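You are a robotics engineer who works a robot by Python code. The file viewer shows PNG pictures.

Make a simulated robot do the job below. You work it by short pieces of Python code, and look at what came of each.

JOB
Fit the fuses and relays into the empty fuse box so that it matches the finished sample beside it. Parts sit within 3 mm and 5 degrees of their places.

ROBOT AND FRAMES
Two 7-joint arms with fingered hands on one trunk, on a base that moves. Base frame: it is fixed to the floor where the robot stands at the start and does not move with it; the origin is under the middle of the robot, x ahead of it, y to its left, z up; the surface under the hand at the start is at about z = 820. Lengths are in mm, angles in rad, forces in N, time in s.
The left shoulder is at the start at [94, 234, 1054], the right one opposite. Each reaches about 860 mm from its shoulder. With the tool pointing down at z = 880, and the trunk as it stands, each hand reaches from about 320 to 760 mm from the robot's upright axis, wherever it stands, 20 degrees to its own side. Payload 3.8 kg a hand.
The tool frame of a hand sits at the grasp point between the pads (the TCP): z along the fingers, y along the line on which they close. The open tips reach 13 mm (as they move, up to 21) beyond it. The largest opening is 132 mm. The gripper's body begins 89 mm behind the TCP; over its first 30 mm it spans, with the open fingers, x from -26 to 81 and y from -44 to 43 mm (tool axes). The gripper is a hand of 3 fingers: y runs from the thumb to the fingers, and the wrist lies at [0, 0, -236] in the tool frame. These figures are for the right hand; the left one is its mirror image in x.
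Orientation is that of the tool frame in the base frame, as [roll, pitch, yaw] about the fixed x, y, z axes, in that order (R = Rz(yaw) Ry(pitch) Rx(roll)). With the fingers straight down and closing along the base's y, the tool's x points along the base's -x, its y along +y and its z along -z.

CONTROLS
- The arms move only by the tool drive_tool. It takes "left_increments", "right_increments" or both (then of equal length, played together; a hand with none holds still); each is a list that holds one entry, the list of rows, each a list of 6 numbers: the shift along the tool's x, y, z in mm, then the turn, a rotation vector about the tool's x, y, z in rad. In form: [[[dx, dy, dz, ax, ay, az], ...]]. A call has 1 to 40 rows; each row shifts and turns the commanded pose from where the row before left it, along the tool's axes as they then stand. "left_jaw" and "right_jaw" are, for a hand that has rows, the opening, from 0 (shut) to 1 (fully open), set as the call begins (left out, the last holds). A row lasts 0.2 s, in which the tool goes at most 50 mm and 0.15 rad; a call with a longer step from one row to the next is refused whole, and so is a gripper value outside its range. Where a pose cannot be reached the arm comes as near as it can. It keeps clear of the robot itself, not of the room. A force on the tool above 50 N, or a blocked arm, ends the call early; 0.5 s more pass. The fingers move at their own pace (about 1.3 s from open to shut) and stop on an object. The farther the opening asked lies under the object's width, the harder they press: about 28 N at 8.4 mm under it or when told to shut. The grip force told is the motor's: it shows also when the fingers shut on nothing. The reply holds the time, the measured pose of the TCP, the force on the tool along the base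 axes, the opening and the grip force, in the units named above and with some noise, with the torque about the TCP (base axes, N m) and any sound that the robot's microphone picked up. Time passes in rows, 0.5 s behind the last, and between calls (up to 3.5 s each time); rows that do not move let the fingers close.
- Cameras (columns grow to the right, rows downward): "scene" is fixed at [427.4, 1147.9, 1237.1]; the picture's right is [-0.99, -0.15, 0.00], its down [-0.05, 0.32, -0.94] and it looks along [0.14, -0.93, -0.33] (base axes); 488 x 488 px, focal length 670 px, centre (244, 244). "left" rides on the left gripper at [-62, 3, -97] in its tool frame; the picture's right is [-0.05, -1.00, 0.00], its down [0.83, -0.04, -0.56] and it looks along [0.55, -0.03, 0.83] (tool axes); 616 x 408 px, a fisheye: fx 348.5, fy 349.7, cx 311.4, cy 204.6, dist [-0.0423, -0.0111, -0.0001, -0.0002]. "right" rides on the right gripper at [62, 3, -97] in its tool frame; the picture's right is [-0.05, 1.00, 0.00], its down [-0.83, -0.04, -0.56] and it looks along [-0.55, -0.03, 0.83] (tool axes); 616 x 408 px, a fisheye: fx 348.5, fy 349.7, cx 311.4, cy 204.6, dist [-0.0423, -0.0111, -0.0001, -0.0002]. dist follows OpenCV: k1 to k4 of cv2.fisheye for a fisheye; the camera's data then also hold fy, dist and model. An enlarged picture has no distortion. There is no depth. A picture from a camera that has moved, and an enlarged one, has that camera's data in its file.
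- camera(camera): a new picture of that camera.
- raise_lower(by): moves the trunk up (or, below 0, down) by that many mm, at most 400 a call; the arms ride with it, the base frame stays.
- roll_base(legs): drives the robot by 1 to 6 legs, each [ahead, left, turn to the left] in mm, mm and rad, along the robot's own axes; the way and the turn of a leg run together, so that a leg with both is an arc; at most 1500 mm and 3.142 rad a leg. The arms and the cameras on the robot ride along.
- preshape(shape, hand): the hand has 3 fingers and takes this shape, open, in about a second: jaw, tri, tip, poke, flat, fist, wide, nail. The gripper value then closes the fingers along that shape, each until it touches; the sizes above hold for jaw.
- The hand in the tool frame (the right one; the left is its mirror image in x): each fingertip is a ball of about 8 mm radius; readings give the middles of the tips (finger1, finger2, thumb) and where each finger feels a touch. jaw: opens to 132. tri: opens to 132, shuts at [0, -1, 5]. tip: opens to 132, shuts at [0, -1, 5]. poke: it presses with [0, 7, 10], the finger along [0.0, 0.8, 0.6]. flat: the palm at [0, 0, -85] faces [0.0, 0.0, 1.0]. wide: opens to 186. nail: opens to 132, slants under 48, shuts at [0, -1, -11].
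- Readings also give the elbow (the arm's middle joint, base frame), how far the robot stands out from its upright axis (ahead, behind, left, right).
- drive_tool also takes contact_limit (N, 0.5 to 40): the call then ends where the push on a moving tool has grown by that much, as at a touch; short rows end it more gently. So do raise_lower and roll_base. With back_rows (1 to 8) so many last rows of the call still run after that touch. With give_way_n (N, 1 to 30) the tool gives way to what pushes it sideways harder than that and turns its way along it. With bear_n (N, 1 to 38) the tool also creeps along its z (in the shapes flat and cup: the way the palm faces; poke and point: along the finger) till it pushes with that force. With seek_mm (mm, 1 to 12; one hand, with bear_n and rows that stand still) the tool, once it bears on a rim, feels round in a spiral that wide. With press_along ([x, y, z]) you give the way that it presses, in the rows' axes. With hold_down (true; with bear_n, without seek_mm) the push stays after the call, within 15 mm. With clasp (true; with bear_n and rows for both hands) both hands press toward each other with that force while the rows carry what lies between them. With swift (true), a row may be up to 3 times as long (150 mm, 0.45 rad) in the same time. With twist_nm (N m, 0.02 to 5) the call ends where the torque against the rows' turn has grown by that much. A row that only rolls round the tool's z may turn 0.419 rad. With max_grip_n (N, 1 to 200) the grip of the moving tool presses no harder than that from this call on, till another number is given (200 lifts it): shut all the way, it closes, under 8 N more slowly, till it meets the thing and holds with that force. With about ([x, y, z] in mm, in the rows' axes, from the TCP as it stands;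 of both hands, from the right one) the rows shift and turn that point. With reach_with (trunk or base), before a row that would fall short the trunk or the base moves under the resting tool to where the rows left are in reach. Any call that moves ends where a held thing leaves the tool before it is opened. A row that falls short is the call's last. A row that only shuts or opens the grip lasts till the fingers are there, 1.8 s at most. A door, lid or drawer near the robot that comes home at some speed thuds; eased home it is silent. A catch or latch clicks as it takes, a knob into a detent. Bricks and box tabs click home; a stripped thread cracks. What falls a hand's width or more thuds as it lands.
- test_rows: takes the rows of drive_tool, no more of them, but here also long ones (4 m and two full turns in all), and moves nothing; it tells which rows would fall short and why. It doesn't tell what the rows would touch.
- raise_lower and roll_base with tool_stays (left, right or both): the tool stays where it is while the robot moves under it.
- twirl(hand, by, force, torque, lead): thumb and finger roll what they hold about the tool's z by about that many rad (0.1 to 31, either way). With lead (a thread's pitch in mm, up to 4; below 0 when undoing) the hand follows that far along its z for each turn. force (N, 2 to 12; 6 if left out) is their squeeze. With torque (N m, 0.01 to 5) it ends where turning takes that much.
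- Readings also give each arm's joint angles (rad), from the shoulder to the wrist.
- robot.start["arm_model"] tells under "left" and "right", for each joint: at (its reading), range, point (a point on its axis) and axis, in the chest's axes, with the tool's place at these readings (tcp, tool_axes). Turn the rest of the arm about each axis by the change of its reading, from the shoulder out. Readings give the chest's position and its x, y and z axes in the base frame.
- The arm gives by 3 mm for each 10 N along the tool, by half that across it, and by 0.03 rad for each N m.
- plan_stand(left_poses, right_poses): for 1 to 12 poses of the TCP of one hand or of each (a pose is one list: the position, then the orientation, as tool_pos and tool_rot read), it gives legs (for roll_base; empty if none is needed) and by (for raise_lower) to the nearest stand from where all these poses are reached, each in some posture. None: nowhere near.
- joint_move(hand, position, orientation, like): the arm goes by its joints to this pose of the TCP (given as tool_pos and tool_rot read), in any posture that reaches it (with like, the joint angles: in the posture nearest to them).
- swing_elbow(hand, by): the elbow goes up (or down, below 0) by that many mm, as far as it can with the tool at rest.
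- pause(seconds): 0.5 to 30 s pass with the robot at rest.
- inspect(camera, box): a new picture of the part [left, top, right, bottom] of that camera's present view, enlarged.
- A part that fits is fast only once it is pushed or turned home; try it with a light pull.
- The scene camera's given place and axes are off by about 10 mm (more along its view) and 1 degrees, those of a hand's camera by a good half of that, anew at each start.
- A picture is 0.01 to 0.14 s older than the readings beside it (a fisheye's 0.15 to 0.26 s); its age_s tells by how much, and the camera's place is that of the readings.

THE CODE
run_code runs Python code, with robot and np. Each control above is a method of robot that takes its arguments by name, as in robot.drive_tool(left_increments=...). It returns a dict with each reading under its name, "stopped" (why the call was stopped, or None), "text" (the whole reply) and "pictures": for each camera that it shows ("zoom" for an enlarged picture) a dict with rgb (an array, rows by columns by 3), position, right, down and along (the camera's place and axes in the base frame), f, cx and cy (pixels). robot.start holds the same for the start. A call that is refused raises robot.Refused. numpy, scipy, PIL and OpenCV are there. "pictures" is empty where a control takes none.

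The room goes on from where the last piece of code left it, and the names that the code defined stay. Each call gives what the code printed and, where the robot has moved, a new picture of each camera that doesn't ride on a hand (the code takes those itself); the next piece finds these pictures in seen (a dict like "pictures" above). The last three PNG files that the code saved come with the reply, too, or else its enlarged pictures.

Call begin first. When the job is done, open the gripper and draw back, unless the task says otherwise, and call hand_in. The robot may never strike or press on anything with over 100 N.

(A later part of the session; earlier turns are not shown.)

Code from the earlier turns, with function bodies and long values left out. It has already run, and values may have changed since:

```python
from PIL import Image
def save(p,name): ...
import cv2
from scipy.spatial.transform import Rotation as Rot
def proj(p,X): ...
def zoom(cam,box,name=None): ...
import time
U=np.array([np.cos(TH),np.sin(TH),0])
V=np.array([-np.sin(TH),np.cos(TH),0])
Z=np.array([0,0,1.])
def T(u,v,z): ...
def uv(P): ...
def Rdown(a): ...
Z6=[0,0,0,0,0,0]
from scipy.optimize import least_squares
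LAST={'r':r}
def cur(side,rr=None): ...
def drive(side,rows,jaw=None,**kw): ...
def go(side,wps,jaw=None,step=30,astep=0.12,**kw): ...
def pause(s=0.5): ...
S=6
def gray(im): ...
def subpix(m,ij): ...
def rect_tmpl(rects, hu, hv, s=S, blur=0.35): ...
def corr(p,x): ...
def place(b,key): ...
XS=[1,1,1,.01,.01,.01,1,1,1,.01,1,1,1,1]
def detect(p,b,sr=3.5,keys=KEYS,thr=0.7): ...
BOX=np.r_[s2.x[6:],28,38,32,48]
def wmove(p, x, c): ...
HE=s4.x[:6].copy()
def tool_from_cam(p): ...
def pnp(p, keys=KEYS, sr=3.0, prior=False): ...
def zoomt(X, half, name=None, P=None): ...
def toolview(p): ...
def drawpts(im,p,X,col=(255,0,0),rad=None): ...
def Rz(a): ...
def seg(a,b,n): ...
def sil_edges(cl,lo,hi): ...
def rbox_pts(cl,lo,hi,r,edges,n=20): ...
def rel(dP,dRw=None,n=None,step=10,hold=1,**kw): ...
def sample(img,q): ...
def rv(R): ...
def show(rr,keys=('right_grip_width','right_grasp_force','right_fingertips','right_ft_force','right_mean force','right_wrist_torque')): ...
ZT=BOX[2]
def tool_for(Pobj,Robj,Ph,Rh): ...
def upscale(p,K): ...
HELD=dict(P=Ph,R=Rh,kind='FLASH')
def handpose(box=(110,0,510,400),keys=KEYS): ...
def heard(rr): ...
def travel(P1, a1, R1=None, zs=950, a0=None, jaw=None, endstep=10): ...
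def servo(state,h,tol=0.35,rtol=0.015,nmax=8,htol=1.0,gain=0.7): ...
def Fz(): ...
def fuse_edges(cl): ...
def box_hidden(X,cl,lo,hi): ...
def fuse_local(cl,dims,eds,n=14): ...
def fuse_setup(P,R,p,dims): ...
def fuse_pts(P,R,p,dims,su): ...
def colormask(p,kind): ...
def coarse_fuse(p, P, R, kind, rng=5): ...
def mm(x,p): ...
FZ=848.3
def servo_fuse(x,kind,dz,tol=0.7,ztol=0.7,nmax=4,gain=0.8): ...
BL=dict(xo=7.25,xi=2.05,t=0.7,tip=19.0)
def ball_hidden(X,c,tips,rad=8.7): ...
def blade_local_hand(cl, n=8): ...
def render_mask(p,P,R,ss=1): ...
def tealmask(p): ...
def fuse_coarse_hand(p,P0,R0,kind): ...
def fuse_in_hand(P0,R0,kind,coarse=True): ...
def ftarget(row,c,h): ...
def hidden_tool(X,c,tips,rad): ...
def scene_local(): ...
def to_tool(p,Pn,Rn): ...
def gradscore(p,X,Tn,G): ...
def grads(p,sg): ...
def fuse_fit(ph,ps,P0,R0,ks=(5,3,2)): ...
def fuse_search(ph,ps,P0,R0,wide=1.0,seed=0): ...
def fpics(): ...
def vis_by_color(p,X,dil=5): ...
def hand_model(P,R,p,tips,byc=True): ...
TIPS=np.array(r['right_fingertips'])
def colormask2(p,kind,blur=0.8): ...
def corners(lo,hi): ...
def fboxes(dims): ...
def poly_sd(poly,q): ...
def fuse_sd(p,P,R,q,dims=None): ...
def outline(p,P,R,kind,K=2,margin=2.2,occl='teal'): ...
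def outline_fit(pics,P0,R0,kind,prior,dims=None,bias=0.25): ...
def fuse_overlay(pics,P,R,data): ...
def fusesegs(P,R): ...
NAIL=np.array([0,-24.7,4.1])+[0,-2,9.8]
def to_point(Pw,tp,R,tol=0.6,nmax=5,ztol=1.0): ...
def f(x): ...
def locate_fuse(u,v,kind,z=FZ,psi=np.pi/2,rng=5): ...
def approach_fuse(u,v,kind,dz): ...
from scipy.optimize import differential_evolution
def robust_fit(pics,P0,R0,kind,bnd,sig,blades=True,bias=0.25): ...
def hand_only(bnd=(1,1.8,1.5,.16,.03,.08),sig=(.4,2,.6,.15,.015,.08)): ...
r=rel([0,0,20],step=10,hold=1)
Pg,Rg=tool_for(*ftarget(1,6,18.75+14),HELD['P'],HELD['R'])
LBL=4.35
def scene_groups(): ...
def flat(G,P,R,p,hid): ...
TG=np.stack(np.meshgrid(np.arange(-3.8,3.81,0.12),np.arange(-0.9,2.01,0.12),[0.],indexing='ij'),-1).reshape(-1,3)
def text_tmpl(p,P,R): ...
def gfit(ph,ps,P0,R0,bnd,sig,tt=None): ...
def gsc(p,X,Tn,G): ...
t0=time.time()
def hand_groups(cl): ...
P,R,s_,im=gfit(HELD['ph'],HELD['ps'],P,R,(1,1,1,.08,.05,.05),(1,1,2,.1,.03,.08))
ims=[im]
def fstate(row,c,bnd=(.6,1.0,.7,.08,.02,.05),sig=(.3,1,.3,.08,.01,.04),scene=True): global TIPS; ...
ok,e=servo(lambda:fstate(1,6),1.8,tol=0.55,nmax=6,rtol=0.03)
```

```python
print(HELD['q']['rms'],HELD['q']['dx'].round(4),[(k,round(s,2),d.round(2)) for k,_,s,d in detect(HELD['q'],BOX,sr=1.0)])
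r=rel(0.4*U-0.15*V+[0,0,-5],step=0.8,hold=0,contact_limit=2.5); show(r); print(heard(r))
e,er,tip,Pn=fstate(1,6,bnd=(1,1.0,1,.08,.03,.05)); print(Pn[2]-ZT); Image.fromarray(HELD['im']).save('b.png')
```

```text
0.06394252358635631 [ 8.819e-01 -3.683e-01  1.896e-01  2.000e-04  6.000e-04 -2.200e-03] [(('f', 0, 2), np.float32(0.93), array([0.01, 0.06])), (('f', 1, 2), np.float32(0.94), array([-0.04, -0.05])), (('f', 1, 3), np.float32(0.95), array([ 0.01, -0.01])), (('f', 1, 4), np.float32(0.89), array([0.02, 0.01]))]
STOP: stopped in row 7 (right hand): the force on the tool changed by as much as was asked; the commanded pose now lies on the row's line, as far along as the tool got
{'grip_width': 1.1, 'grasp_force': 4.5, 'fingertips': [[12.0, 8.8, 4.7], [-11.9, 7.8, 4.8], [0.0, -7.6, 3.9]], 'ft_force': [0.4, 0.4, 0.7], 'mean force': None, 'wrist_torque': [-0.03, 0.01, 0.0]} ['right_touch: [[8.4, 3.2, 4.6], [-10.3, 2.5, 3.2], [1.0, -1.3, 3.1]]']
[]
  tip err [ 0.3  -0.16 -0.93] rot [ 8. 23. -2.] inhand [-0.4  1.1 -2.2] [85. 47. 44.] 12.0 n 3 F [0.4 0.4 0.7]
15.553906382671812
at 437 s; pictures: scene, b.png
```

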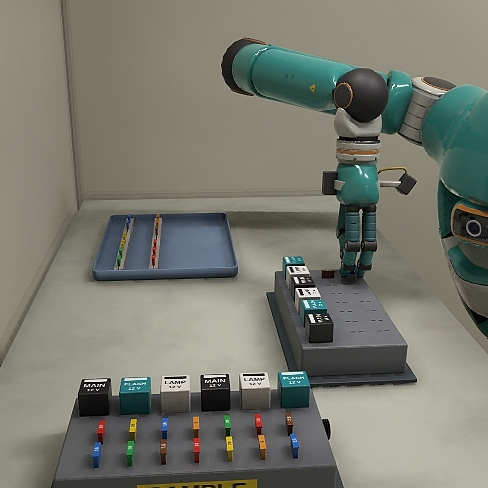

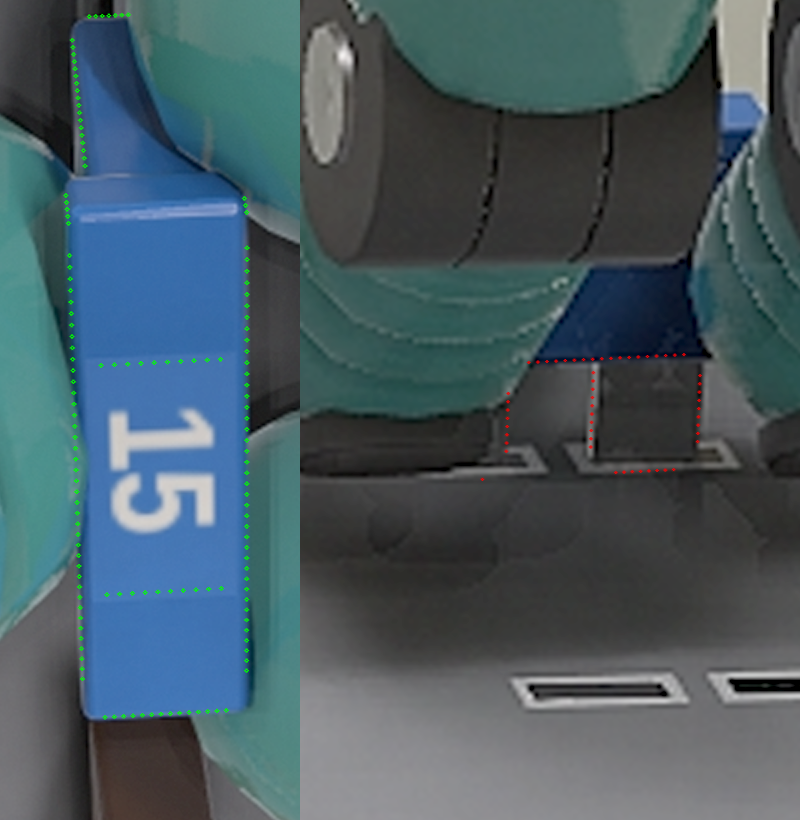

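```python
r=drive('right',[Z6]*2,jaw=0,max_grip_n=12); show(r)
r=rel([0,0,-3],step=0.8,hold=1,contact_limit=4.5); show(r); print(heard(r))
e,er,tip,Pn=fstate(1,6,bnd=(1.5,1.0,2,.08,.04,.08),sig=(1,1,1,.08,.02,.08)); print(Pn[2]-ZT); Image.fromarray(HELD['im']).save('a.png')
r=drive('right',[Z6]*2,jaw=13/132); show(r); print(heard(r))
r=rel([0,0,8],step=3,hold=2)
def fuse_standing(row,c,kind,h0=17.2):
    global TIPS
    TIPS=np.array(LAST['r']['right_fingertips'])
    Pn,Rn,q,ph,ps=fpics(); Pw,Rw=ftarget(row,c,h0)
    P,R,s_,im=gfit(ph,ps,Rn.T@(Pw-Pn),Rn.T@Rw,(1.8,2.2,2,.14,.08,.05),(2,2,2,.15,.1,.05),HELD.get('tt'))
    top=Pn+Rn@P; er=rv(Rn@R@Rw.T); print('standing top',uv(top-ftarget(row,c,0)[0]).round(2),(uv(er)*1000).round(0),round(s_,1)); return top,im
Ftop,im=fuse_standing(1,6,'15'); Image.fromarray(im).save('b.png')
```

```text
{'grip_width': 0.8, 'grasp_force': 10.7, 'fingertips': [[11.8, 8.5, 5.3], [-11.9, 7.8, 4.8], [0.5, -7.5, 3.0]], 'ft_force': [-0.6, 0.1, 0.1], 'mean force': [-0.21, 0.2, -0.28], 'wrist_torque': [-0.02, 0.01, 0.01]} ['right_touch: [[7.4, 3.7, 5.5], [-10.3, 3.0, 3.8], [0.0, -0.7, 2.4]]']
{'grip_width': 0.8, 'grasp_force': 11.8, 'fingertips': [[11.8, 8.5, 5.3], [-11.9, 7.8, 4.8], [0.5, -7.5, 3.0]], 'ft_force': [0.4, 0.6, 3.4], 'mean force': None, 'wrist_torque': [0.02, -0.01, -0.02]} ['right_touch: [[8.2, 3.1, 3.6], [-10.3, 3.7, 3.6], [0.5, -0.9, 2.8]]']
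[]
  tip err [ 0.15 -0.26 -1.03] rot [-7. 13.  0.] inhand [-0.3  1.3 -3.2] [103.  40.  42.] 10.7 n 3 F [0.4 0.6 3.4]
14.383709897379617
{'grip_width': 15.2, 'grasp_force': 0.1, 'fingertips': [[12.2, 14.2, 4.9], [-11.4, 13.4, 5.0], [-0.1, -15.8, 2.9]], 'ft_force': [-0.1, 1.1, 4.1], 'mean force': [-0.27, 0.61, 3.26], 'wrist_torque': [-0.08, 0.05, -0.02]} ['right_touch: [-, -, [4.8, -17.5, 14.5]]']
[]
standing top [ 0.41  0.04 17.72] [ 5. -4.  1.] 14.4
at 442 s; pictures: scene, a.png, b.png
```

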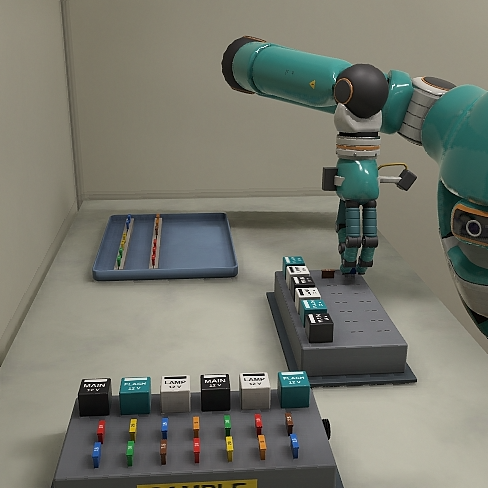

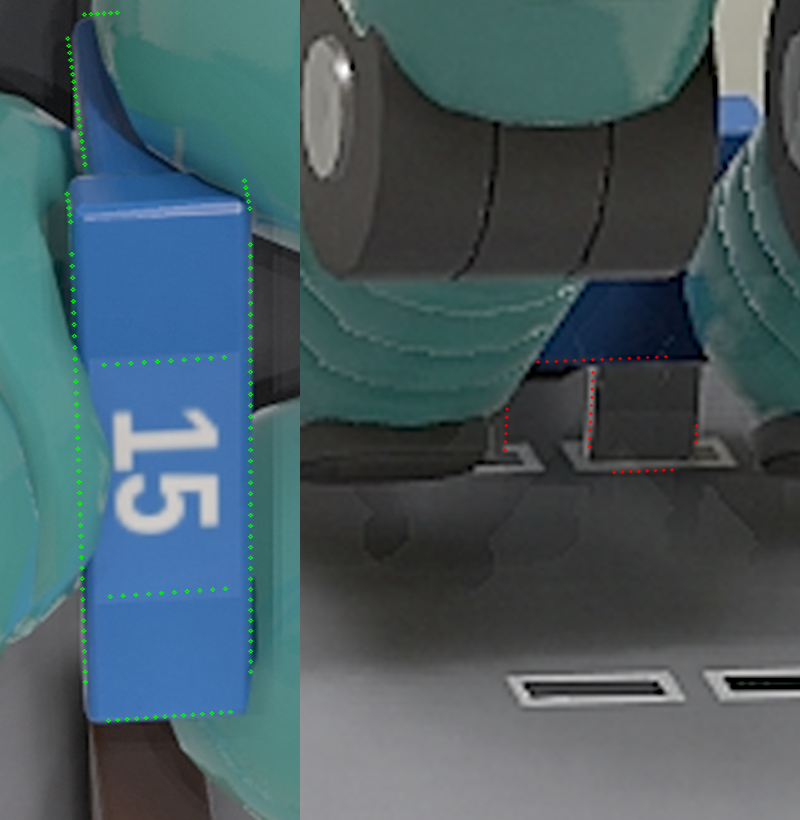

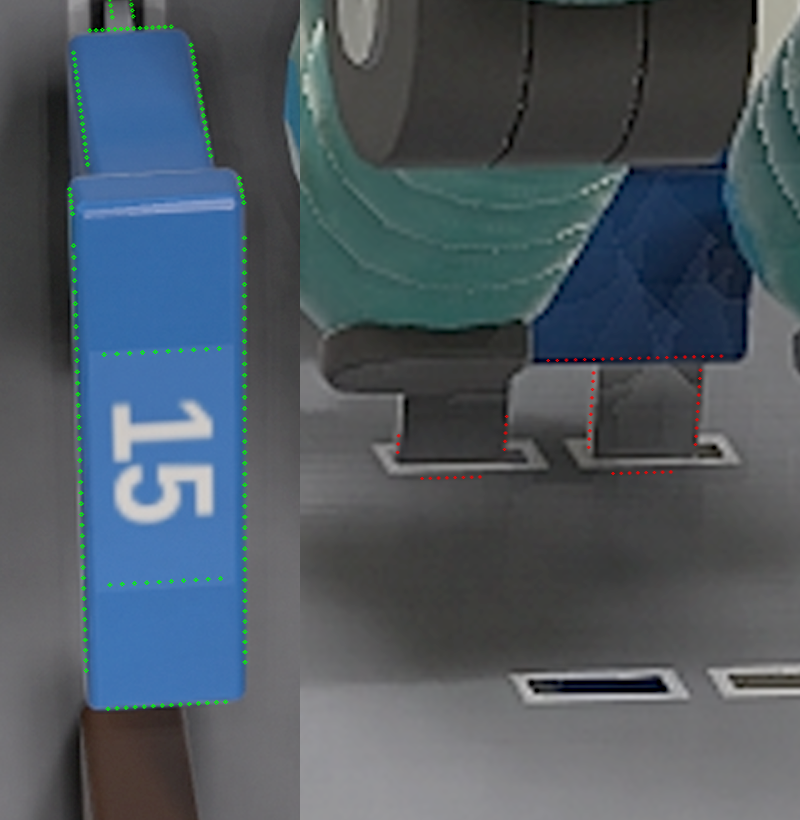

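```python
def press(row,c,Ftop):
    P0=ftarget(row,c,0)[0]
    Pn,Rn,q=handpose(); rel([0,0,max(0,Ftop[2]+21-Pn[2])],step=6,hold=0)
    r=drive('right',[Z6]*2,jaw=30/132)
    aim=Ftop-0.2*V
    to_point(aim+[0,0,7],NAIL,Rdown(0),tol=2,nmax=2,ztol=3)
    e,Pn,Rn=to_point(aim+[0,0,2],NAIL,Rdown(0),tol=0.7,nmax=7,ztol=1.2)
    assert abs(e@V)<1.2 and abs(e@U)<1.5
    r=rel([0,0,-4],step=1,hold=1,contact_limit=3); ims=[]; snap=False
    for i in range(11):
        Pn,Rn,q=handpose(); n_=uv(Pn+Rn@NAIL-P0); print('  nail',n_.round(2),Fz(),(r.get('right_touch') or [0,0,0])[2],heard(r))
        ims.append(cv2.resize(zoomt(ftarget(row,c,12)[0],52)['rgb'],(300,300),interpolation=cv2.INTER_AREA))
        snap=snap or any('snap' in s for s in heard(r))
        if (snap and n_[2]<12.2 and Fz()[2]>6) or Fz()[2]>17 or n_[2]<10 or abs(n_[1])>2.6: break
        lat=-0.35*(n_[0]*U+(n_[1]+0.2)*V)
        r=rel(lat+[0,0,-1.7],step=0.85,hold=2,contact_limit=12)
    r=rel([0,0,22],step=5,hold=1)
    return snap,np.hstack(ims[-5:])
snap,im=press(1,6,Ftop); print(snap); Image.fromarray(im).save('a.png')
go('right',[(T(480,210,945),Rdown(0))],jaw=1.0); pause(1.0)
zr=corr(zoom('right',[120,0,490,300]),HE); ref=pnp(zr); print(ref['n'],ref['rms']); save(ref,'b.png')
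zoom('scene',[262,240,392,370],'c.png');
```

```text
aim err [-0.95 27.46  2.  ] [-0.097  0.002 -0.047] 3
  aim err [ 0.27 -0.62  1.59] [-0.004  0.004  0.002] 4
  aim err [ 0.27 -0.62 -3.41] [-0.004  0.004  0.002] 4
  aim err [-1.21  0.03  0.19] [-0.005  0.004  0.001] 4
  aim err [-0.72 -0.12  0.21] [-0.006  0.004  0.001] 4
  aim err [ 0.34 -0.18  0.23] [-0.006  0.003  0.001] 4
  nail [-0.76  0.16 17.25] [0.2 0.7 0.8] [-5.1, -26.7, 14.9] []
  nail [-1.38  0.34 16.99] [ 0.85 -0.12  2.53] [-3.4, -26.7, 13.9] []
  nail [ 0.05 -0.38 16.06] [-0.24 -0.46  7.22] [-0.1, -25.4, 14.1] []
  nail [-0.03 -0.6  15.58] [-1.43 -1.19  9.16] [0.6, -29.4, 14.0] []
  nail [-0.03  0.78 14.49] [-1.67  0.16  8.51] [0.6, -25.7, 14.2] []
  nail [ 0.18 -0.83 11.49] [-1.19  0.04  7.2 ] [2.0, -27.7, 14.2] ['heard: snap']
True
12 0.027511000396506658
at 459 s; pictures: scene, a.png, b.png, c.png
```

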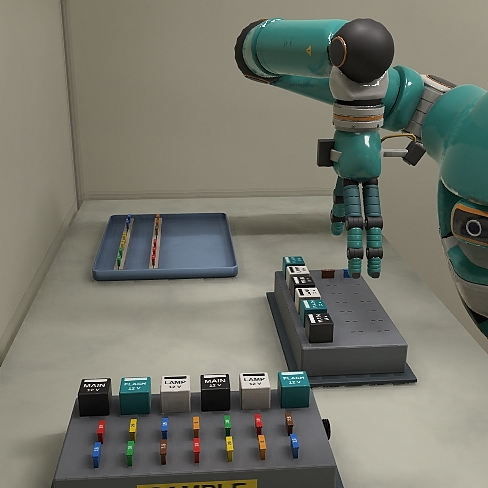

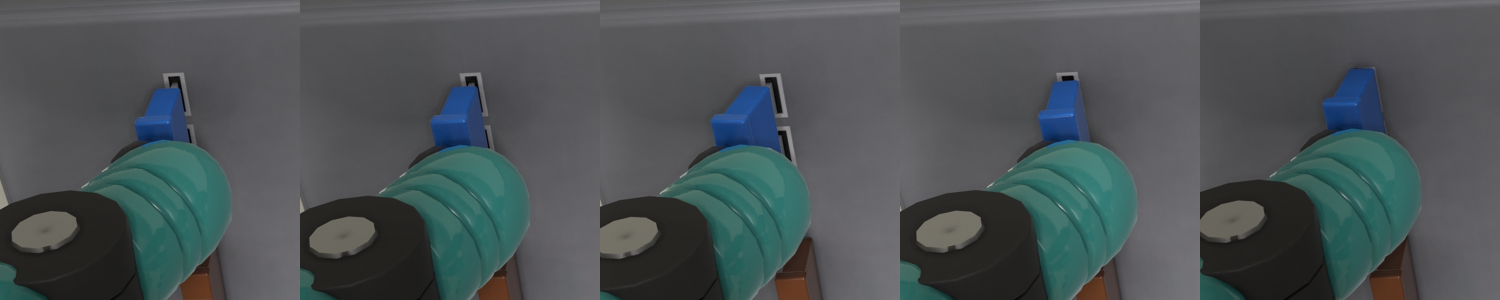

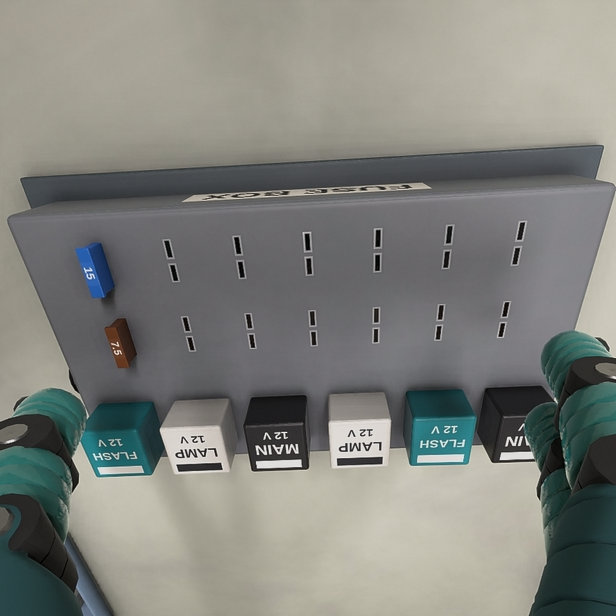

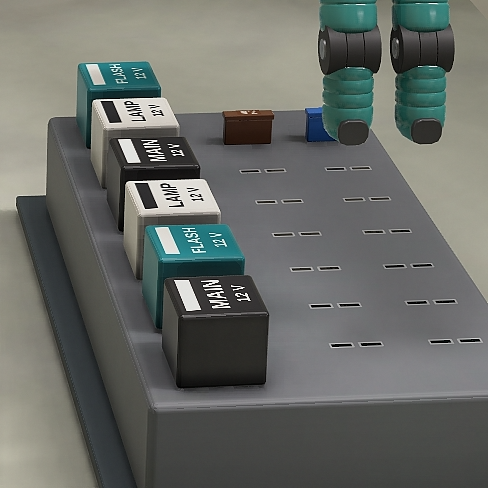

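```python
refs=[ref]
for (u,v,z) in [(430,190,935),(430,240,935),(520,210,950)]:
    go('right',[(T(u,v,z),Rdown(0))]); pause(1.0)
    zr=corr(zoom('right',[120,0,500,380]),HE); q=pnp(zr); print(q['n'],round(q['rms'],3)); refs.append(q)
BU=Rz(BOX[3])[:,0]; BV=Rz(BOX[3])[:,1]
def patch(p,C_,ea,eb,ha,hb,s=S):
    a=ha-np.arange(int(round(2*ha*s))+1)/s; b=hb-np.arange(int(round(2*hb*s))+1)/s; aa,bb=np.meshgrid(a,b,indexing='ij')
    q=proj(p,(C_+aa[...,None]*ea+bb[...,None]*eb).reshape(-1,3)).reshape(aa.shape+(2,)).astype(np.float32)
    return cv2.remap(p['rgb'],q[...,0],q[...,1],cv2.INTER_CUBIC)
def ncc(a,b):
    a=a-a.mean(); b=b-b.mean(); return float((a*b).sum()/np.sqrt((a*a).sum()*(b*b).sum()+1e-9))
def depthscan(ps_,C_,ea,eb,n,ha,hb,ds):
    out=[]
    for d in ds:
        im=[cv2.GaussianBlur(gray(patch(p,C_+d*n,ea,eb,ha,hb)),(0,0),1.5) for p in ps_]
        out.append(np.mean([ncc(im[i],im[j]) for i in range(len(im)) for j in range(i)]))
    k=int(np.argmax(out)); return ds[k],out[k]
FEAT=[]
for c in range(6):
    C_=place(BOX,('r',0,c))+[0,0,25]; use=[refs[i] for i in ([3,2] if c==0 else [3,1] if c==5 else [0,1,2,3])]
    d,s_=depthscan(use,C_,BU,BV,Z,11,11,np.arange(-2,2,0.05)); print('relay',c,round(d,2),round(s_,3))
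    if s_>0.9:
        C2=C_+d*Z
        for sv in(-5.5,5.5): FEAT.append(dict(name=('R',c,sv),C=C2+sv*BV+2*BU,ea=BU,eb=BV,ha=10,hb=6,t=gray(patch(refs[3],C2+sv*BV+2*BU,BU,BV,10,6))))
Cf=place(BOX,('f',1,3))-25*BU+[0,0,-21]
d,s_=depthscan(refs[:3],Cf,Z,BV,BU,7,45,np.arange(-6,8,0.05)); print('front',d,s_); Cf=Cf+d*BU
Image.fromarray(np.vstack([patch(p,Cf,Z,BV,18,70) for p in refs[:3]])).save('a.png')
Image.fromarray(np.vstack([np.hstack([p['rgb'] for p in refs[:2]]),np.hstack([p['rgb'] for p in refs[2:]])])).save('b.png')
```

```text
10 0.03
12 0.036
10 0.04
relay 0 -0.2 0.693
relay 1 0.3 0.986
relay 2 -0.2 0.991
relay 3 0.1 0.992
relay 4 -0.2 0.986
relay 5 -0.1 0.969
front -4.600000000000005 0.8780956864356995
at 465 s; pictures: scene, a.png, b.png
```

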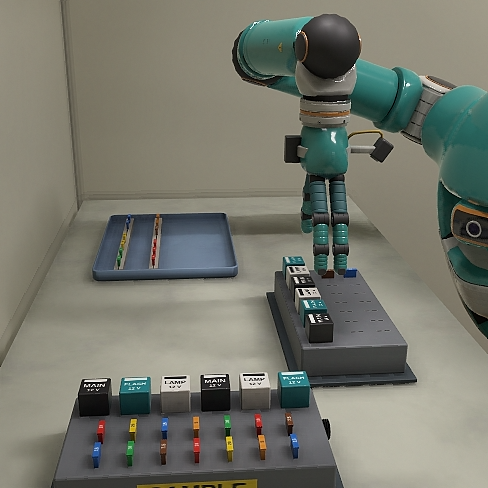

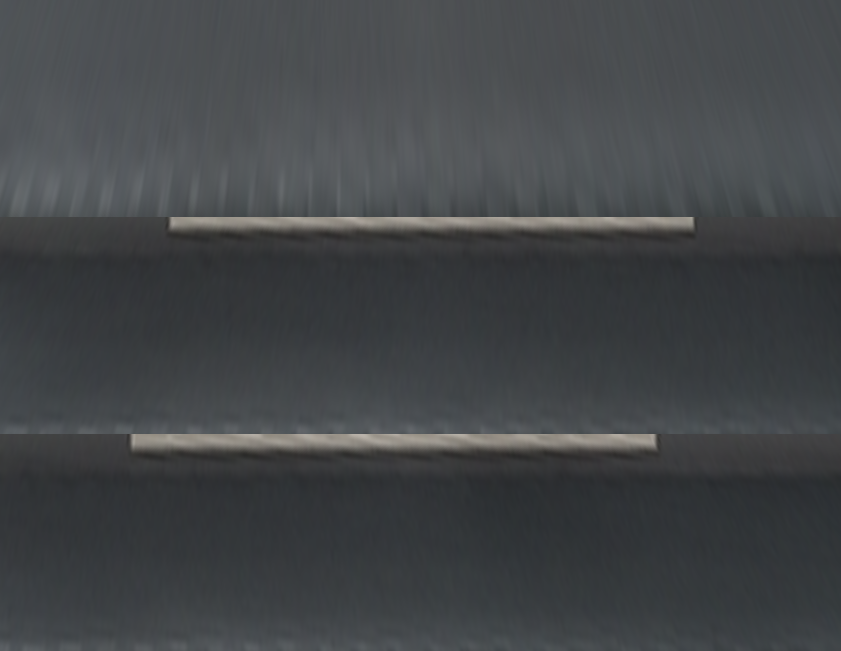

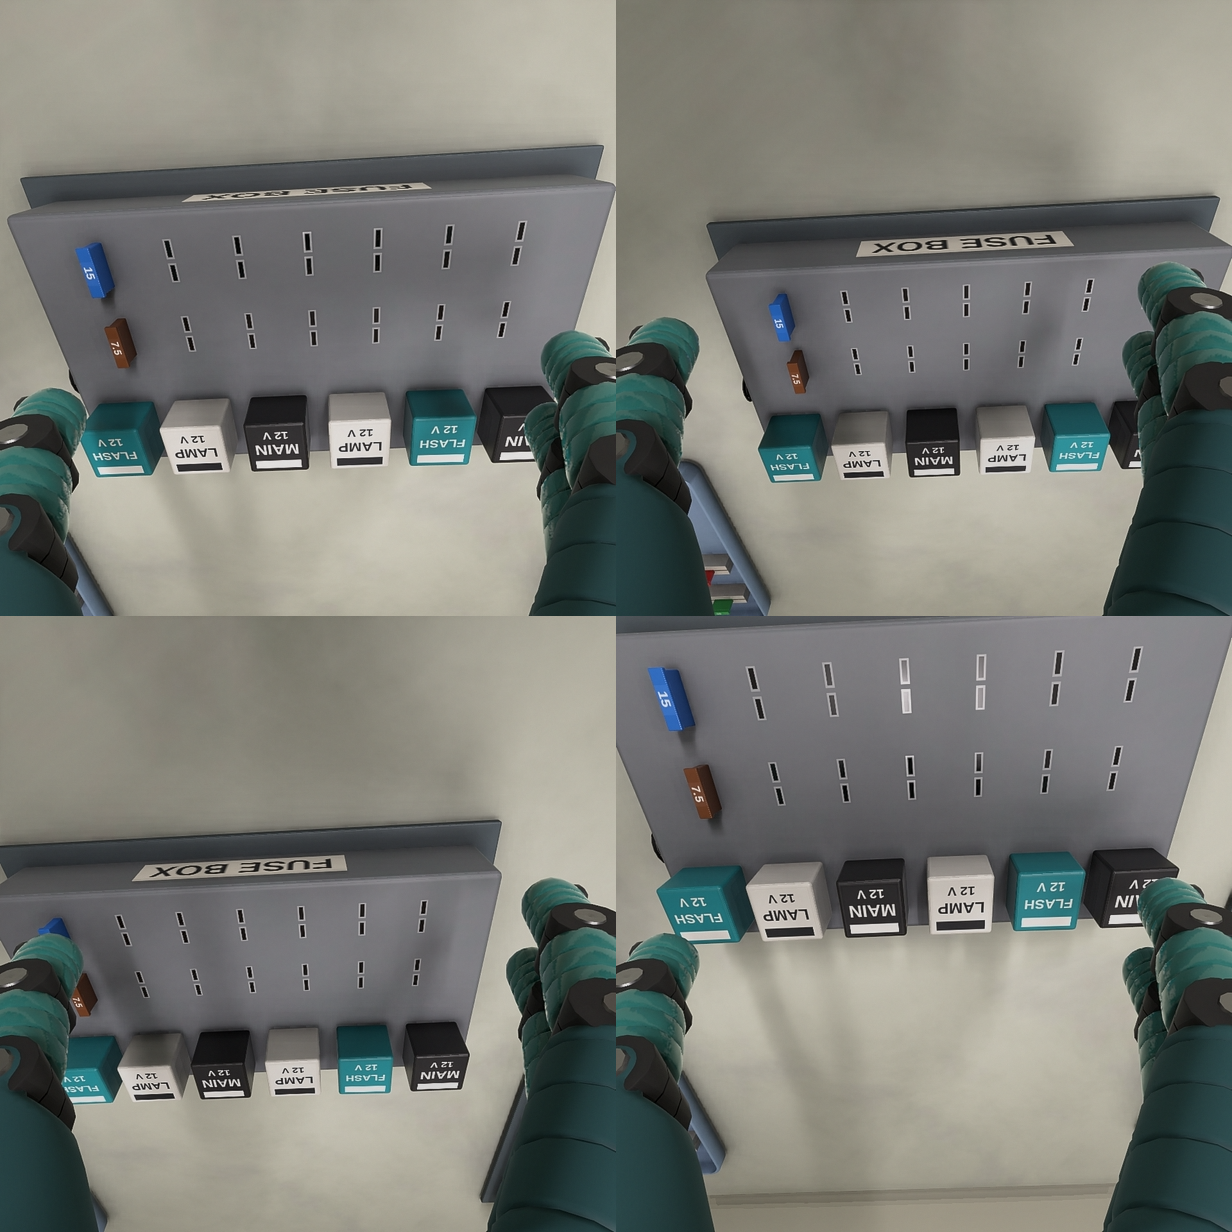

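```python
go('right',[(T(500,260,945),Rdown(0))]); pause(1.0)
q=pnp(corr(zoom('right',[120,0,500,380]),HE)); print(q['n'],round(q['rms'],3)); refs.append(q)
C_=place(BOX,('r',0,0))+[0,0,25]; d,s_=depthscan([refs[2],refs[4]],C_,BU,BV,Z,11,11,np.arange(-2,2,0.05)); print(d,s_)
for sv in(-5.5,5.5): C2=C_+d*Z+sv*BV+2*BU; FEAT.append(dict(name=('R',0,sv),C=C2,ea=BU,eb=BV,ha=10,hb=6,t=gray(patch(refs[4],C2,BU,BV,10,6))))
Cf=place(BOX,('f',1,3))-20*BU+[0,0,-21]
d,s_=depthscan(refs[1:3],Cf,Z,BV,BU,9,48,np.arange(-4,5,0.05)); print('front',d,s_); Cf=Cf+d*BU
Image.fromarray(np.vstack([patch(p,Cf,Z,BV,18,70) for p in refs[:3]])).save('a.png')
for sv in(-33,-11,11,33): C2=Cf+sv*BV; FEAT.append(dict(name=('L',0,sv),C=C2,ea=Z,eb=BV,ha=13,hb=11,t=gray(patch(refs[2],C2,Z,BV,13,11))))
ST=rect_tmpl([(0,0,6.4,2.0)],4.5,3.5)
for row in range(2):
    for c in range(6):
        for du in(-4.65,4.65): FEAT.append(dict(name=('S',row,c,du),C=place(BOX,('f',row,c))+du*BU,ea=BU,eb=BV,ha=4.5,hb=3.5,t=ST))
FILLED={(0,6),(1,6)}
def detect2(p,sr):
    out=[]; H_,W_=p['rgb'].shape[:2]; tm=tealmask(p)
    for F in FEAT:
        nm=F['name']
        if nm[0]=='S' and nm[1:3] in FILLED: continue
        cs=proj(p,[F['C']+a*F['ha']*F['ea']+b*F['hb']*F['eb'] for a in(-1,1) for b in(-1,1)])
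        if cs.min()<2 or cs.max()>W_-3: continue
        n=np.cross(F['ea'],F['eb']); d=p['position']-F['C']
        if abs(n@d)/np.linalg.norm(d)<0.2: continue
        im=gray(patch(p,F['C'],F['ea'],F['eb'],F['ha']+sr,F['hb']+sr)); m=cv2.matchTemplate(im,F['t'],cv2.TM_CCOEFF_NORMED)
        ij=np.unravel_index(m.argmax(),m.shape); s_=subpix(m,ij)
        if m.max()<(0.8 if nm[0]=='S' else 0.9) or min(ij)==0 or max(ij)==m.shape[0]-1: continue
        da,db=sr-s_[0]/S,sr-s_[1]/S; out.append((F,proj(p,F['C']+da*F['ea']+db*F['eb'])[0],m.max(),np.array([da,db])))
    return out
def pnp2(p):
    p0=p; c0_=tool_from_cam(p)[0]; x=np.zeros(6)
    for it in range(2):
        d=detect2(p,3.0 if it==0 else 1.0)
        if len(d)<2: print('few landmarks',len(d)); break
        X=np.array([F['C'] for F,*_ in d]); px=np.array([a[1] for a in d])
        f=lambda x:np.concatenate([(proj(wmove(p0,x,c0_),X)-px).ravel(),x[:3]*0.12/1.0,x[3:]*0.12/0.0015])
        s=least_squares(f,x,x_scale=XS[:6],loss='cauchy',f_scale=0.3); x=s.x; p=wmove(p0,x,c0_)
    p=dict(p); p['n']=len(d); p['rms']=np.median(abs(s.fun[:-6])) if len(d)>=2 else 9; p['dx']=x; p['d']=d
    return p
for q in refs:
    q2=pnp2(q); print(q2['n'],round(q2['rms'],3),q2['dx'].round(4),''.join(a[0]['name'][0] for a in q2['d']))
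def handpose(box=(110,0,510,400),keys=None):
    zr=corr(zoom('right',box),HE); q=pnp2(zr); assert q['n']>=2; return tool_from_cam(q)+(q,)
```

```text
10 0.048
-0.14999999999999836 0.9912374019622803
front -0.30000000000001315 0.9832035899162292
35 0.05 [-0.0101 -0.0292 -0.0102  0.0003 -0.0001 -0.0001] RRRRRRRRRRRSSSSSSSSSSSSSSSSSSSSSSSS
34 0.042 [ 0.0116  0.0415  0.0336 -0.0005  0.0004 -0.0004] RRRRRRRRRRLLLLSSSSSSSSSSSSSSSSSSSS
39 0.049 [ 0.0209  0.0458  0.0212 -0.0004  0.0003 -0.0004] RRRRRRRRRRRLLLLSSSSSSSSSSSSSSSSSSSSSSSS
31 0.034 [-0.0097 -0.0092 -0.0041  0.0001 -0.0001  0.0001] RRRRRRRRRRRSSSSSSSSSSSSSSSSSSSS
30 0.072 [ 0.0031 -0.0573  0.0259  0.0006  0.0005  0.0003] RRRRRRRRSSSSSSSSSSSSSSSSSSSSSS
at 467 s; pictures: scene, a.png
```

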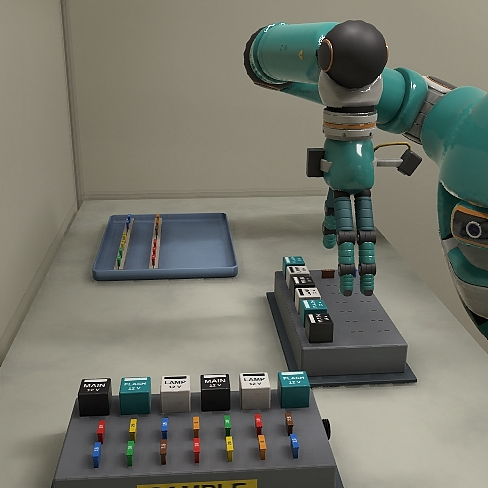

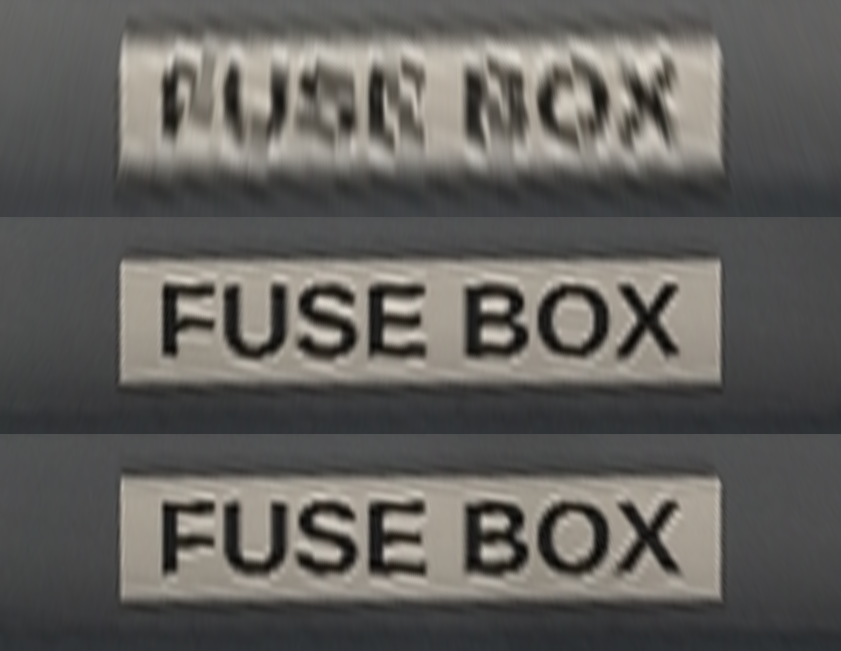

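```python
def approach_fuse(u,v,kind,dz):
    travel(T(u,v,876),np.pi/2,zs=935,jaw=14/132,endstep=15)
    x=np.array([u,v,FZ,np.pi/2])
    x,p,im,e=servo_fuse(x,kind,16,tol=1.3,ztol=2.5,nmax=2)
    x,p,im,e=servo_fuse(x,kind,dz,tol=0.65,ztol=0.7,nmax=12,gain=0.6)
    assert abs(e@V)<1.0 and abs(e@U)<1.2 and abs(e[2])<1.2
    Pt_,Rt0=tool_from_cam(p); HELD.update(P=Rt0.T@(T(*x[:3])-Pt_),R=Rt0.T@Rz(x[3]),kind=kind); HELD['R0']=Rdown(0).T@Rz(0); print(HELD['P'].round(2))
    HELD['tt']=text_tmpl(p,T(*x[:3]),Rz(x[3]))
    return x,im
import io,contextlib
def quiet(f,*a,**k):
    b=io.StringIO()
    try:
        with contextlib.redirect_stdout(b): out=f(*a,**k)
    except Exception: print(b.getvalue()); raise
    print('\n'.join(b.getvalue().strip().split('\n')[-2:])); return out
def fetch(u,v,kind,row,c):
    global TIPS
    x,im0=quiet(approach_fuse,u,v,kind,2.3)
    r=drive('right',[Z6]*3,jaw=0,max_grip_n=5)
    r=rel([0,0,10],step=2.5,hold=0); r=rel([0,0,20],step=10,hold=1); print(r['right_grip_width'],r['right_grasp_force'],r.get('right_touch'),heard(r))
    TIPS=np.array(r['right_fingertips']); ph=toolview(zoomt(cur('right')[0]+[0,0,-6],52))
    P,R,s_,im1=gfit(ph,None,np.array([0.1,0.6,-0.6]),Rot.from_rotvec([0.06,0.02,0]).as_matrix()@HELD['R0'],(1.5,1.6,2.2,.12,.03,.12),(.6,2,1.5,.1,.02,.1),HELD['tt'])
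    print('lifted',P.round(1),(rv(R@HELD['R0'].T)*1000).round(0),round(s_,1)); HELD.update(P=P,R=R); Image.fromarray(im1).save('a.png')
    assert s_>6.5
    Pg,Rg=tool_for(*ftarget(row,c,18.75+14),P,R)
    r=travel(Pg,0,Rg,zs=935,endstep=10); print(heard(r))
    fstate(row,c,(1.5,1.2,2.0,.1,.05,.08),(1,1,1.5,.1,.03,.08)); Image.fromarray(np.hstack([im1,HELD['im']])).save('a.png')
def lower(row,c):
    st_=lambda:fstate(row,c,(.9,1.0,.9,.08,.03,.05),(.5,1,.5,.08,.015,.04))
    servo(st_,5,tol=1.0,nmax=3,rtol=0.05,htol=1.5)
    ok,e=servo(st_,1.6,tol=0.5,nmax=8,rtol=0.06); im=HELD['im']
    assert abs(e@V)<0.9 and abs(e@U)<1.1
    r=rel(-e*[0.4,0.4,0]+[0,0,-(e[2]+3)],step=0.8,hold=0,contact_limit=2.5)
    e,er,tip,Pn=fstate(row,c,(1,1.0,1.5,.08,.03,.05),(.5,1,1,.08,.015,.04)); print('tcp',round(Pn[2]-ZT,1),heard(r),r.get('right_touch'))
    Image.fromarray(np.hstack([im,HELD['im']])).save('b.png'); return e
def finish(row,c):
    r=drive('right',[Z6]*2,jaw=9.5/132); print(r['right_fingertips'],r.get('right_touch'),Fz(),heard(r))
    r=rel(1.0*V+[0,0,3],step=1.6,hold=0); r=rel([0,0,7],step=3.5,hold=2)
    Ftop,im=fuse_standing(row,c,HELD['kind'],17.6); Image.fromarray(im).save('c.png')
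    t=uv(Ftop-ftarget(row,c,0)[0]); assert 15.5<t[2]<18.5 and abs(t[1])<2.2 and abs(t[0])<1.7
    FILLED.add((row,c))
    snap,im2=press(row,c,Ftop); print('snap',snap)
    im2=cv2.resize(im2,(im.shape[1],int(im2.shape[0]*im.shape[1]/im2.shape[1])),interpolation=cv2.INTER_AREA)
    Image.fromarray(np.vstack([im,im2])).save('c.png'); assert snap
fetch(739,-100.5,'10',0,5); e=lower(0,5)
```

```text
fuse [ 739.9 -100.3  848.1] 90.5 0.22 err [ 0.31 -0.51  0.44] [ 0.001 -0.004  0.01 ]
[ 0.51 -0.52  1.85]
1.0 3.1 [[10.9, 2.6, 2.6], [-8.1, 3.8, 2.6], [0.2, -2.5, 3.0]] []
lifted [1.1 0.2 0.9] [ 15. -21. -73.] 9.8
[]
  tip err [-2.29  0.02 15.89] rot [-30.  37.  53.] inhand [ 1.7  0.4 -1.1] [  47.   13. -123.] 12.3 n 19 F [ 0.12 -0.22 -0.29]
  tip err [-2.25  0.06 15.84] rot [-27.  37.  54.] inhand [ 1.7  0.4 -1. ] [  44.   13. -124.] 12.4 n 19 F [ 0.12 -0.22 -0.29]
  tip err [0.58 0.23 4.  ] rot [-3. -9. -3.] inhand [ 1.3  0.4 -0.5] [  51.    8. -125.] 12.1 n 15 F [0.01 0.02 0.22]
  tip err [0.59 0.23 3.99] rot [ -2. -10.  -2.] inhand [ 1.3  0.4 -0.4] [  50.    7. -125.] 12.2 n 15 F [0.01 0.02 0.22]
  tip err [0.27 0.36 1.88] rot [-2. -4. -3.] inhand [ 1.5  0.5 -0.8] [  50.   13. -124.] 12.6 n 15 F [-0.26 -0.03  0.36]
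STOP: stopped in row 7 (right hand): the force on the tool changed by as much as was asked; the commanded pose now lies on the row's line, as far along as the tool got
  tip err [-1.14  0.07 -0.86] rot [ -7. -43.  -5.] inhand [ 2.2  0.7 -2. ] [  53.  -27. -122.] 11.3 n 15 F [1.7 0.3 0.6]
tcp 15.9 [] [[11.4, 2.1, 3.3], [-8.1, 4.0, 4.2], [0.6, -0.6, 2.9]]
at 486 s; pictures: scene, a.png, b.png
```

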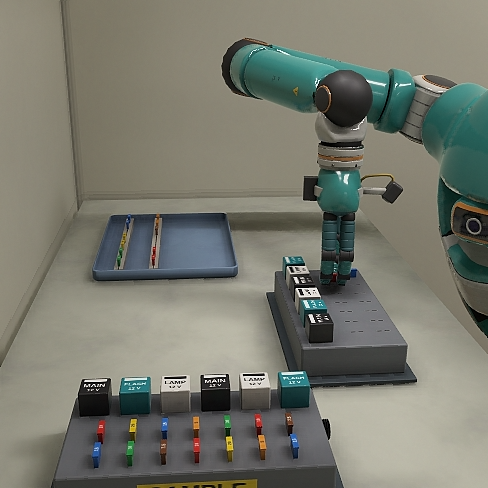

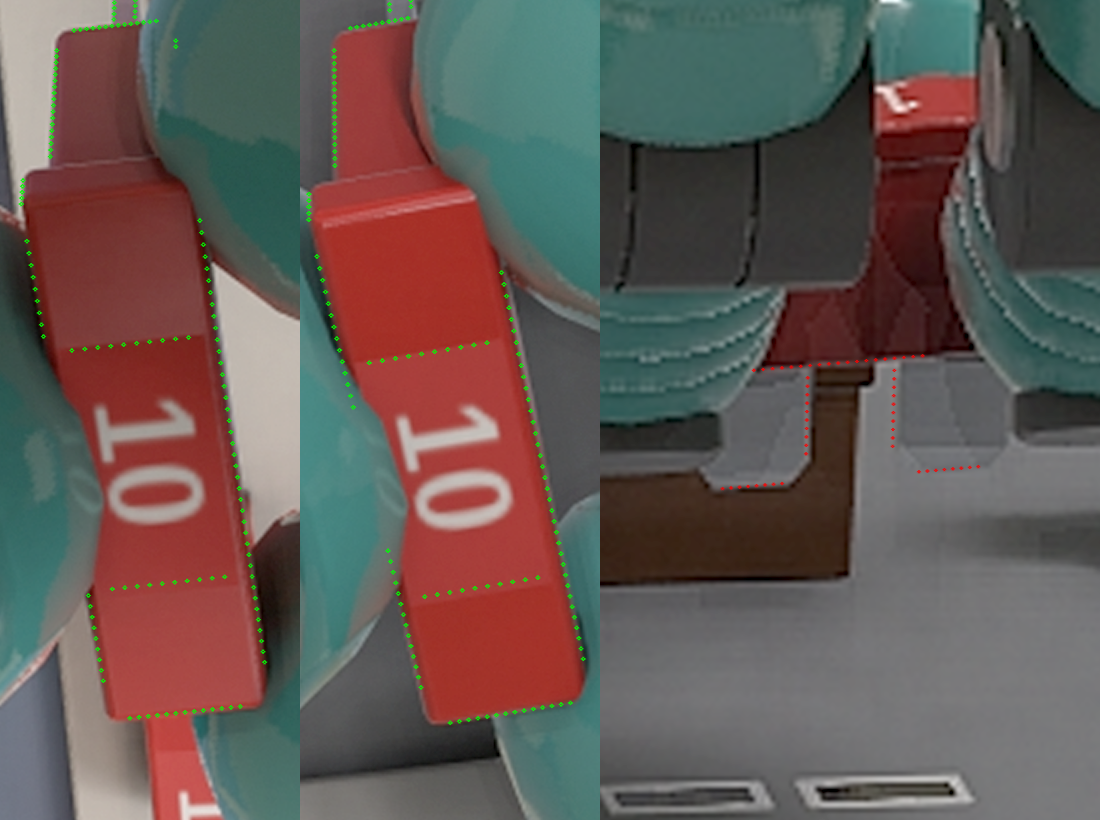

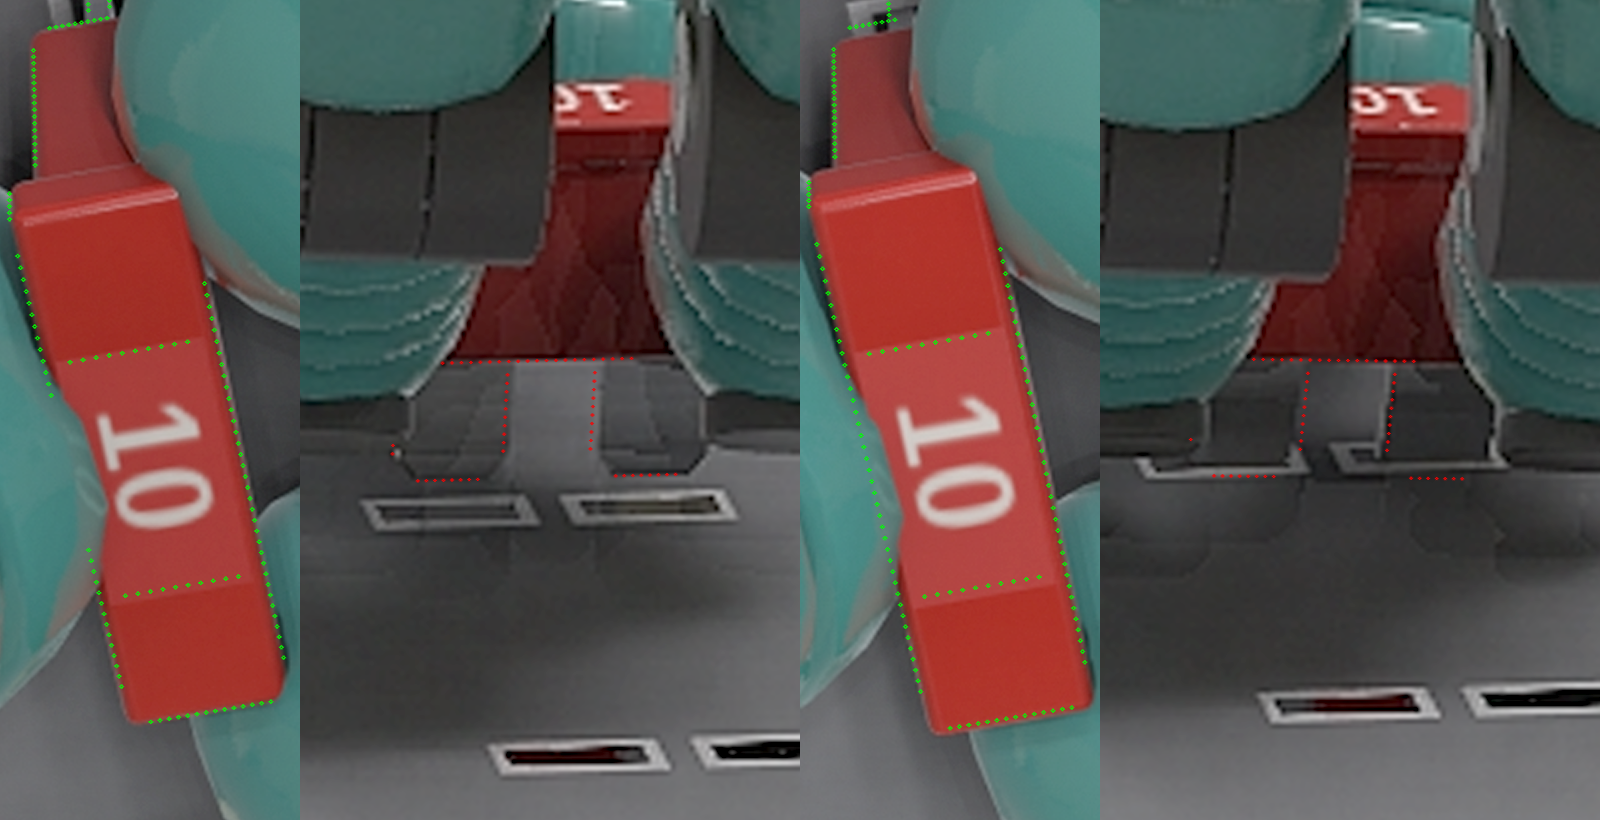

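```python
def nudge(row,c,d):
    r=rel(d,step=0.7,hold=2)
    e,er,tip,Pn=fstate(row,c,(1,1.0,1.5,.08,.05,.05),(.5,1,1,.08,.03,.04)); print('tcp',round(Pn[2]-ZT,1),heard(r))
    Image.fromarray(HELD['im']).save('b.png'); return e
e=nudge(0,5,1.0*U+[0,0,-0.8])
```

```text
tip err [-0.55  0.07 -0.82] rot [ -5. -41.  11.] inhand [ 2.3  0.7 -1.9] [  51.  -24. -137.] 12.4 n 15 F [-0.32 -0.06  0.06]
tcp 16.0 []
at 487 s; pictures: scene, b.png
```

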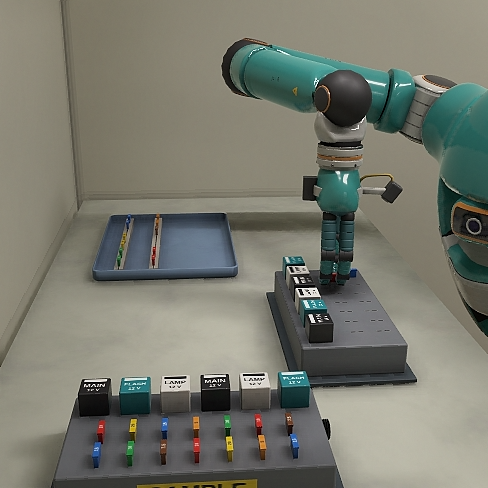

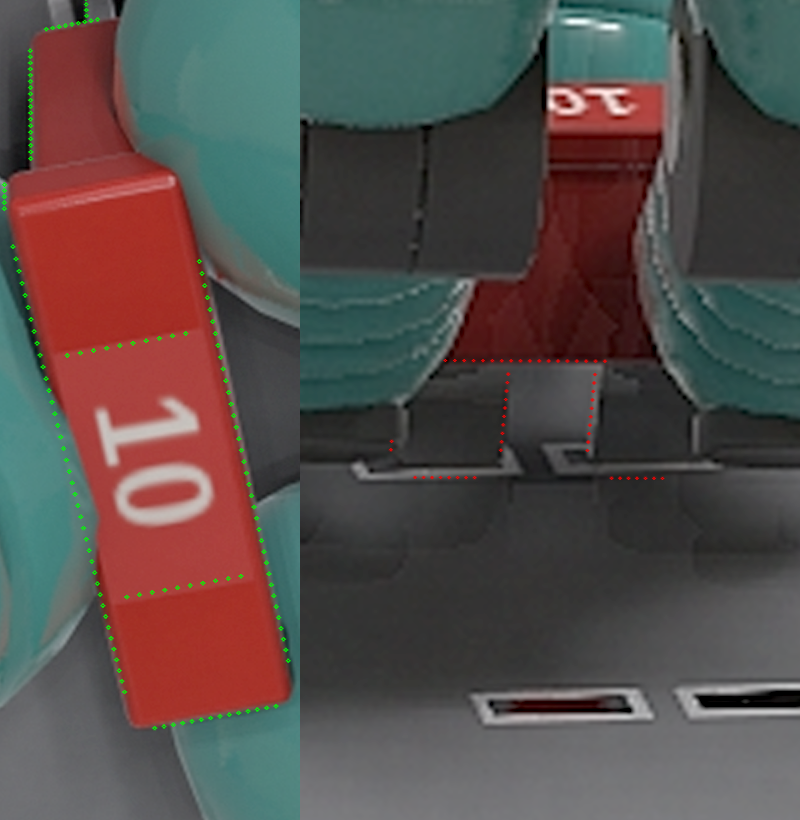

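```python
e=nudge(0,5,0.4*U+[0,0,-1.6])
if e[2]<-0.7 and abs(e@U)<0.8 and abs(e@V)<0.6: finish(0,5)
```

```text
tip err [-0.68  0.11 -0.81] rot [-5. -6.  9.] inhand [ 2.5  0.8 -2.7] [  53.   10. -136.] 13.2 n 15 F [-0.42 -0.64  1.97]
tcp 15.2 []
[[12.3, 12.5, 5.3], [-12.4, 11.6, 5.5], [0.4, -13.7, 3.9]] None [0.07 0.22 0.86] []
standing top [-7.800e-01 -1.000e-02  1.797e+01] [10. -9.  4.] 14.6
  aim err [ 0.31 26.1   2.09] [-0.051  0.004  0.122] 18
  aim err [ 0.25 -0.66 -1.39] [-0.     0.003  0.002] 21
  aim err [ 0.24 -0.66 -6.39] [-0.     0.003  0.002] 21
  aim err [-0.13  0.1  -0.42] [-0.001  0.002  0.002] 21
  nail [ 0.58  0.36 17.11] [0.2 0.4 1.8] [-1.0, -25.6, 13.9] []
  nail [-0.09 -1.   16.63] [1.43 0.54 5.61] [-1.7, -27.2, 14.2] []
  nail [ 0.21 -0.88 16.12] [ 0.51 -0.64  6.64] [-0.3, -27.1, 14.7] []
  nail [-0.07  1.5  15.67] [0.72 1.83 8.89] [-2.5, -29.6, 15.0] []
  nail [-0.13  0.49 13.79] [ 0.6  -0.37  9.48] [-1.1, -24.9, 14.6] []
  nail [-0.47 -0.09 11.15] [1.57 1.02 8.74] [-2.4, -27.1, 14.9] ['heard: snap']
snap True
at 506 s; pictures: scene, b.png, c.png
```

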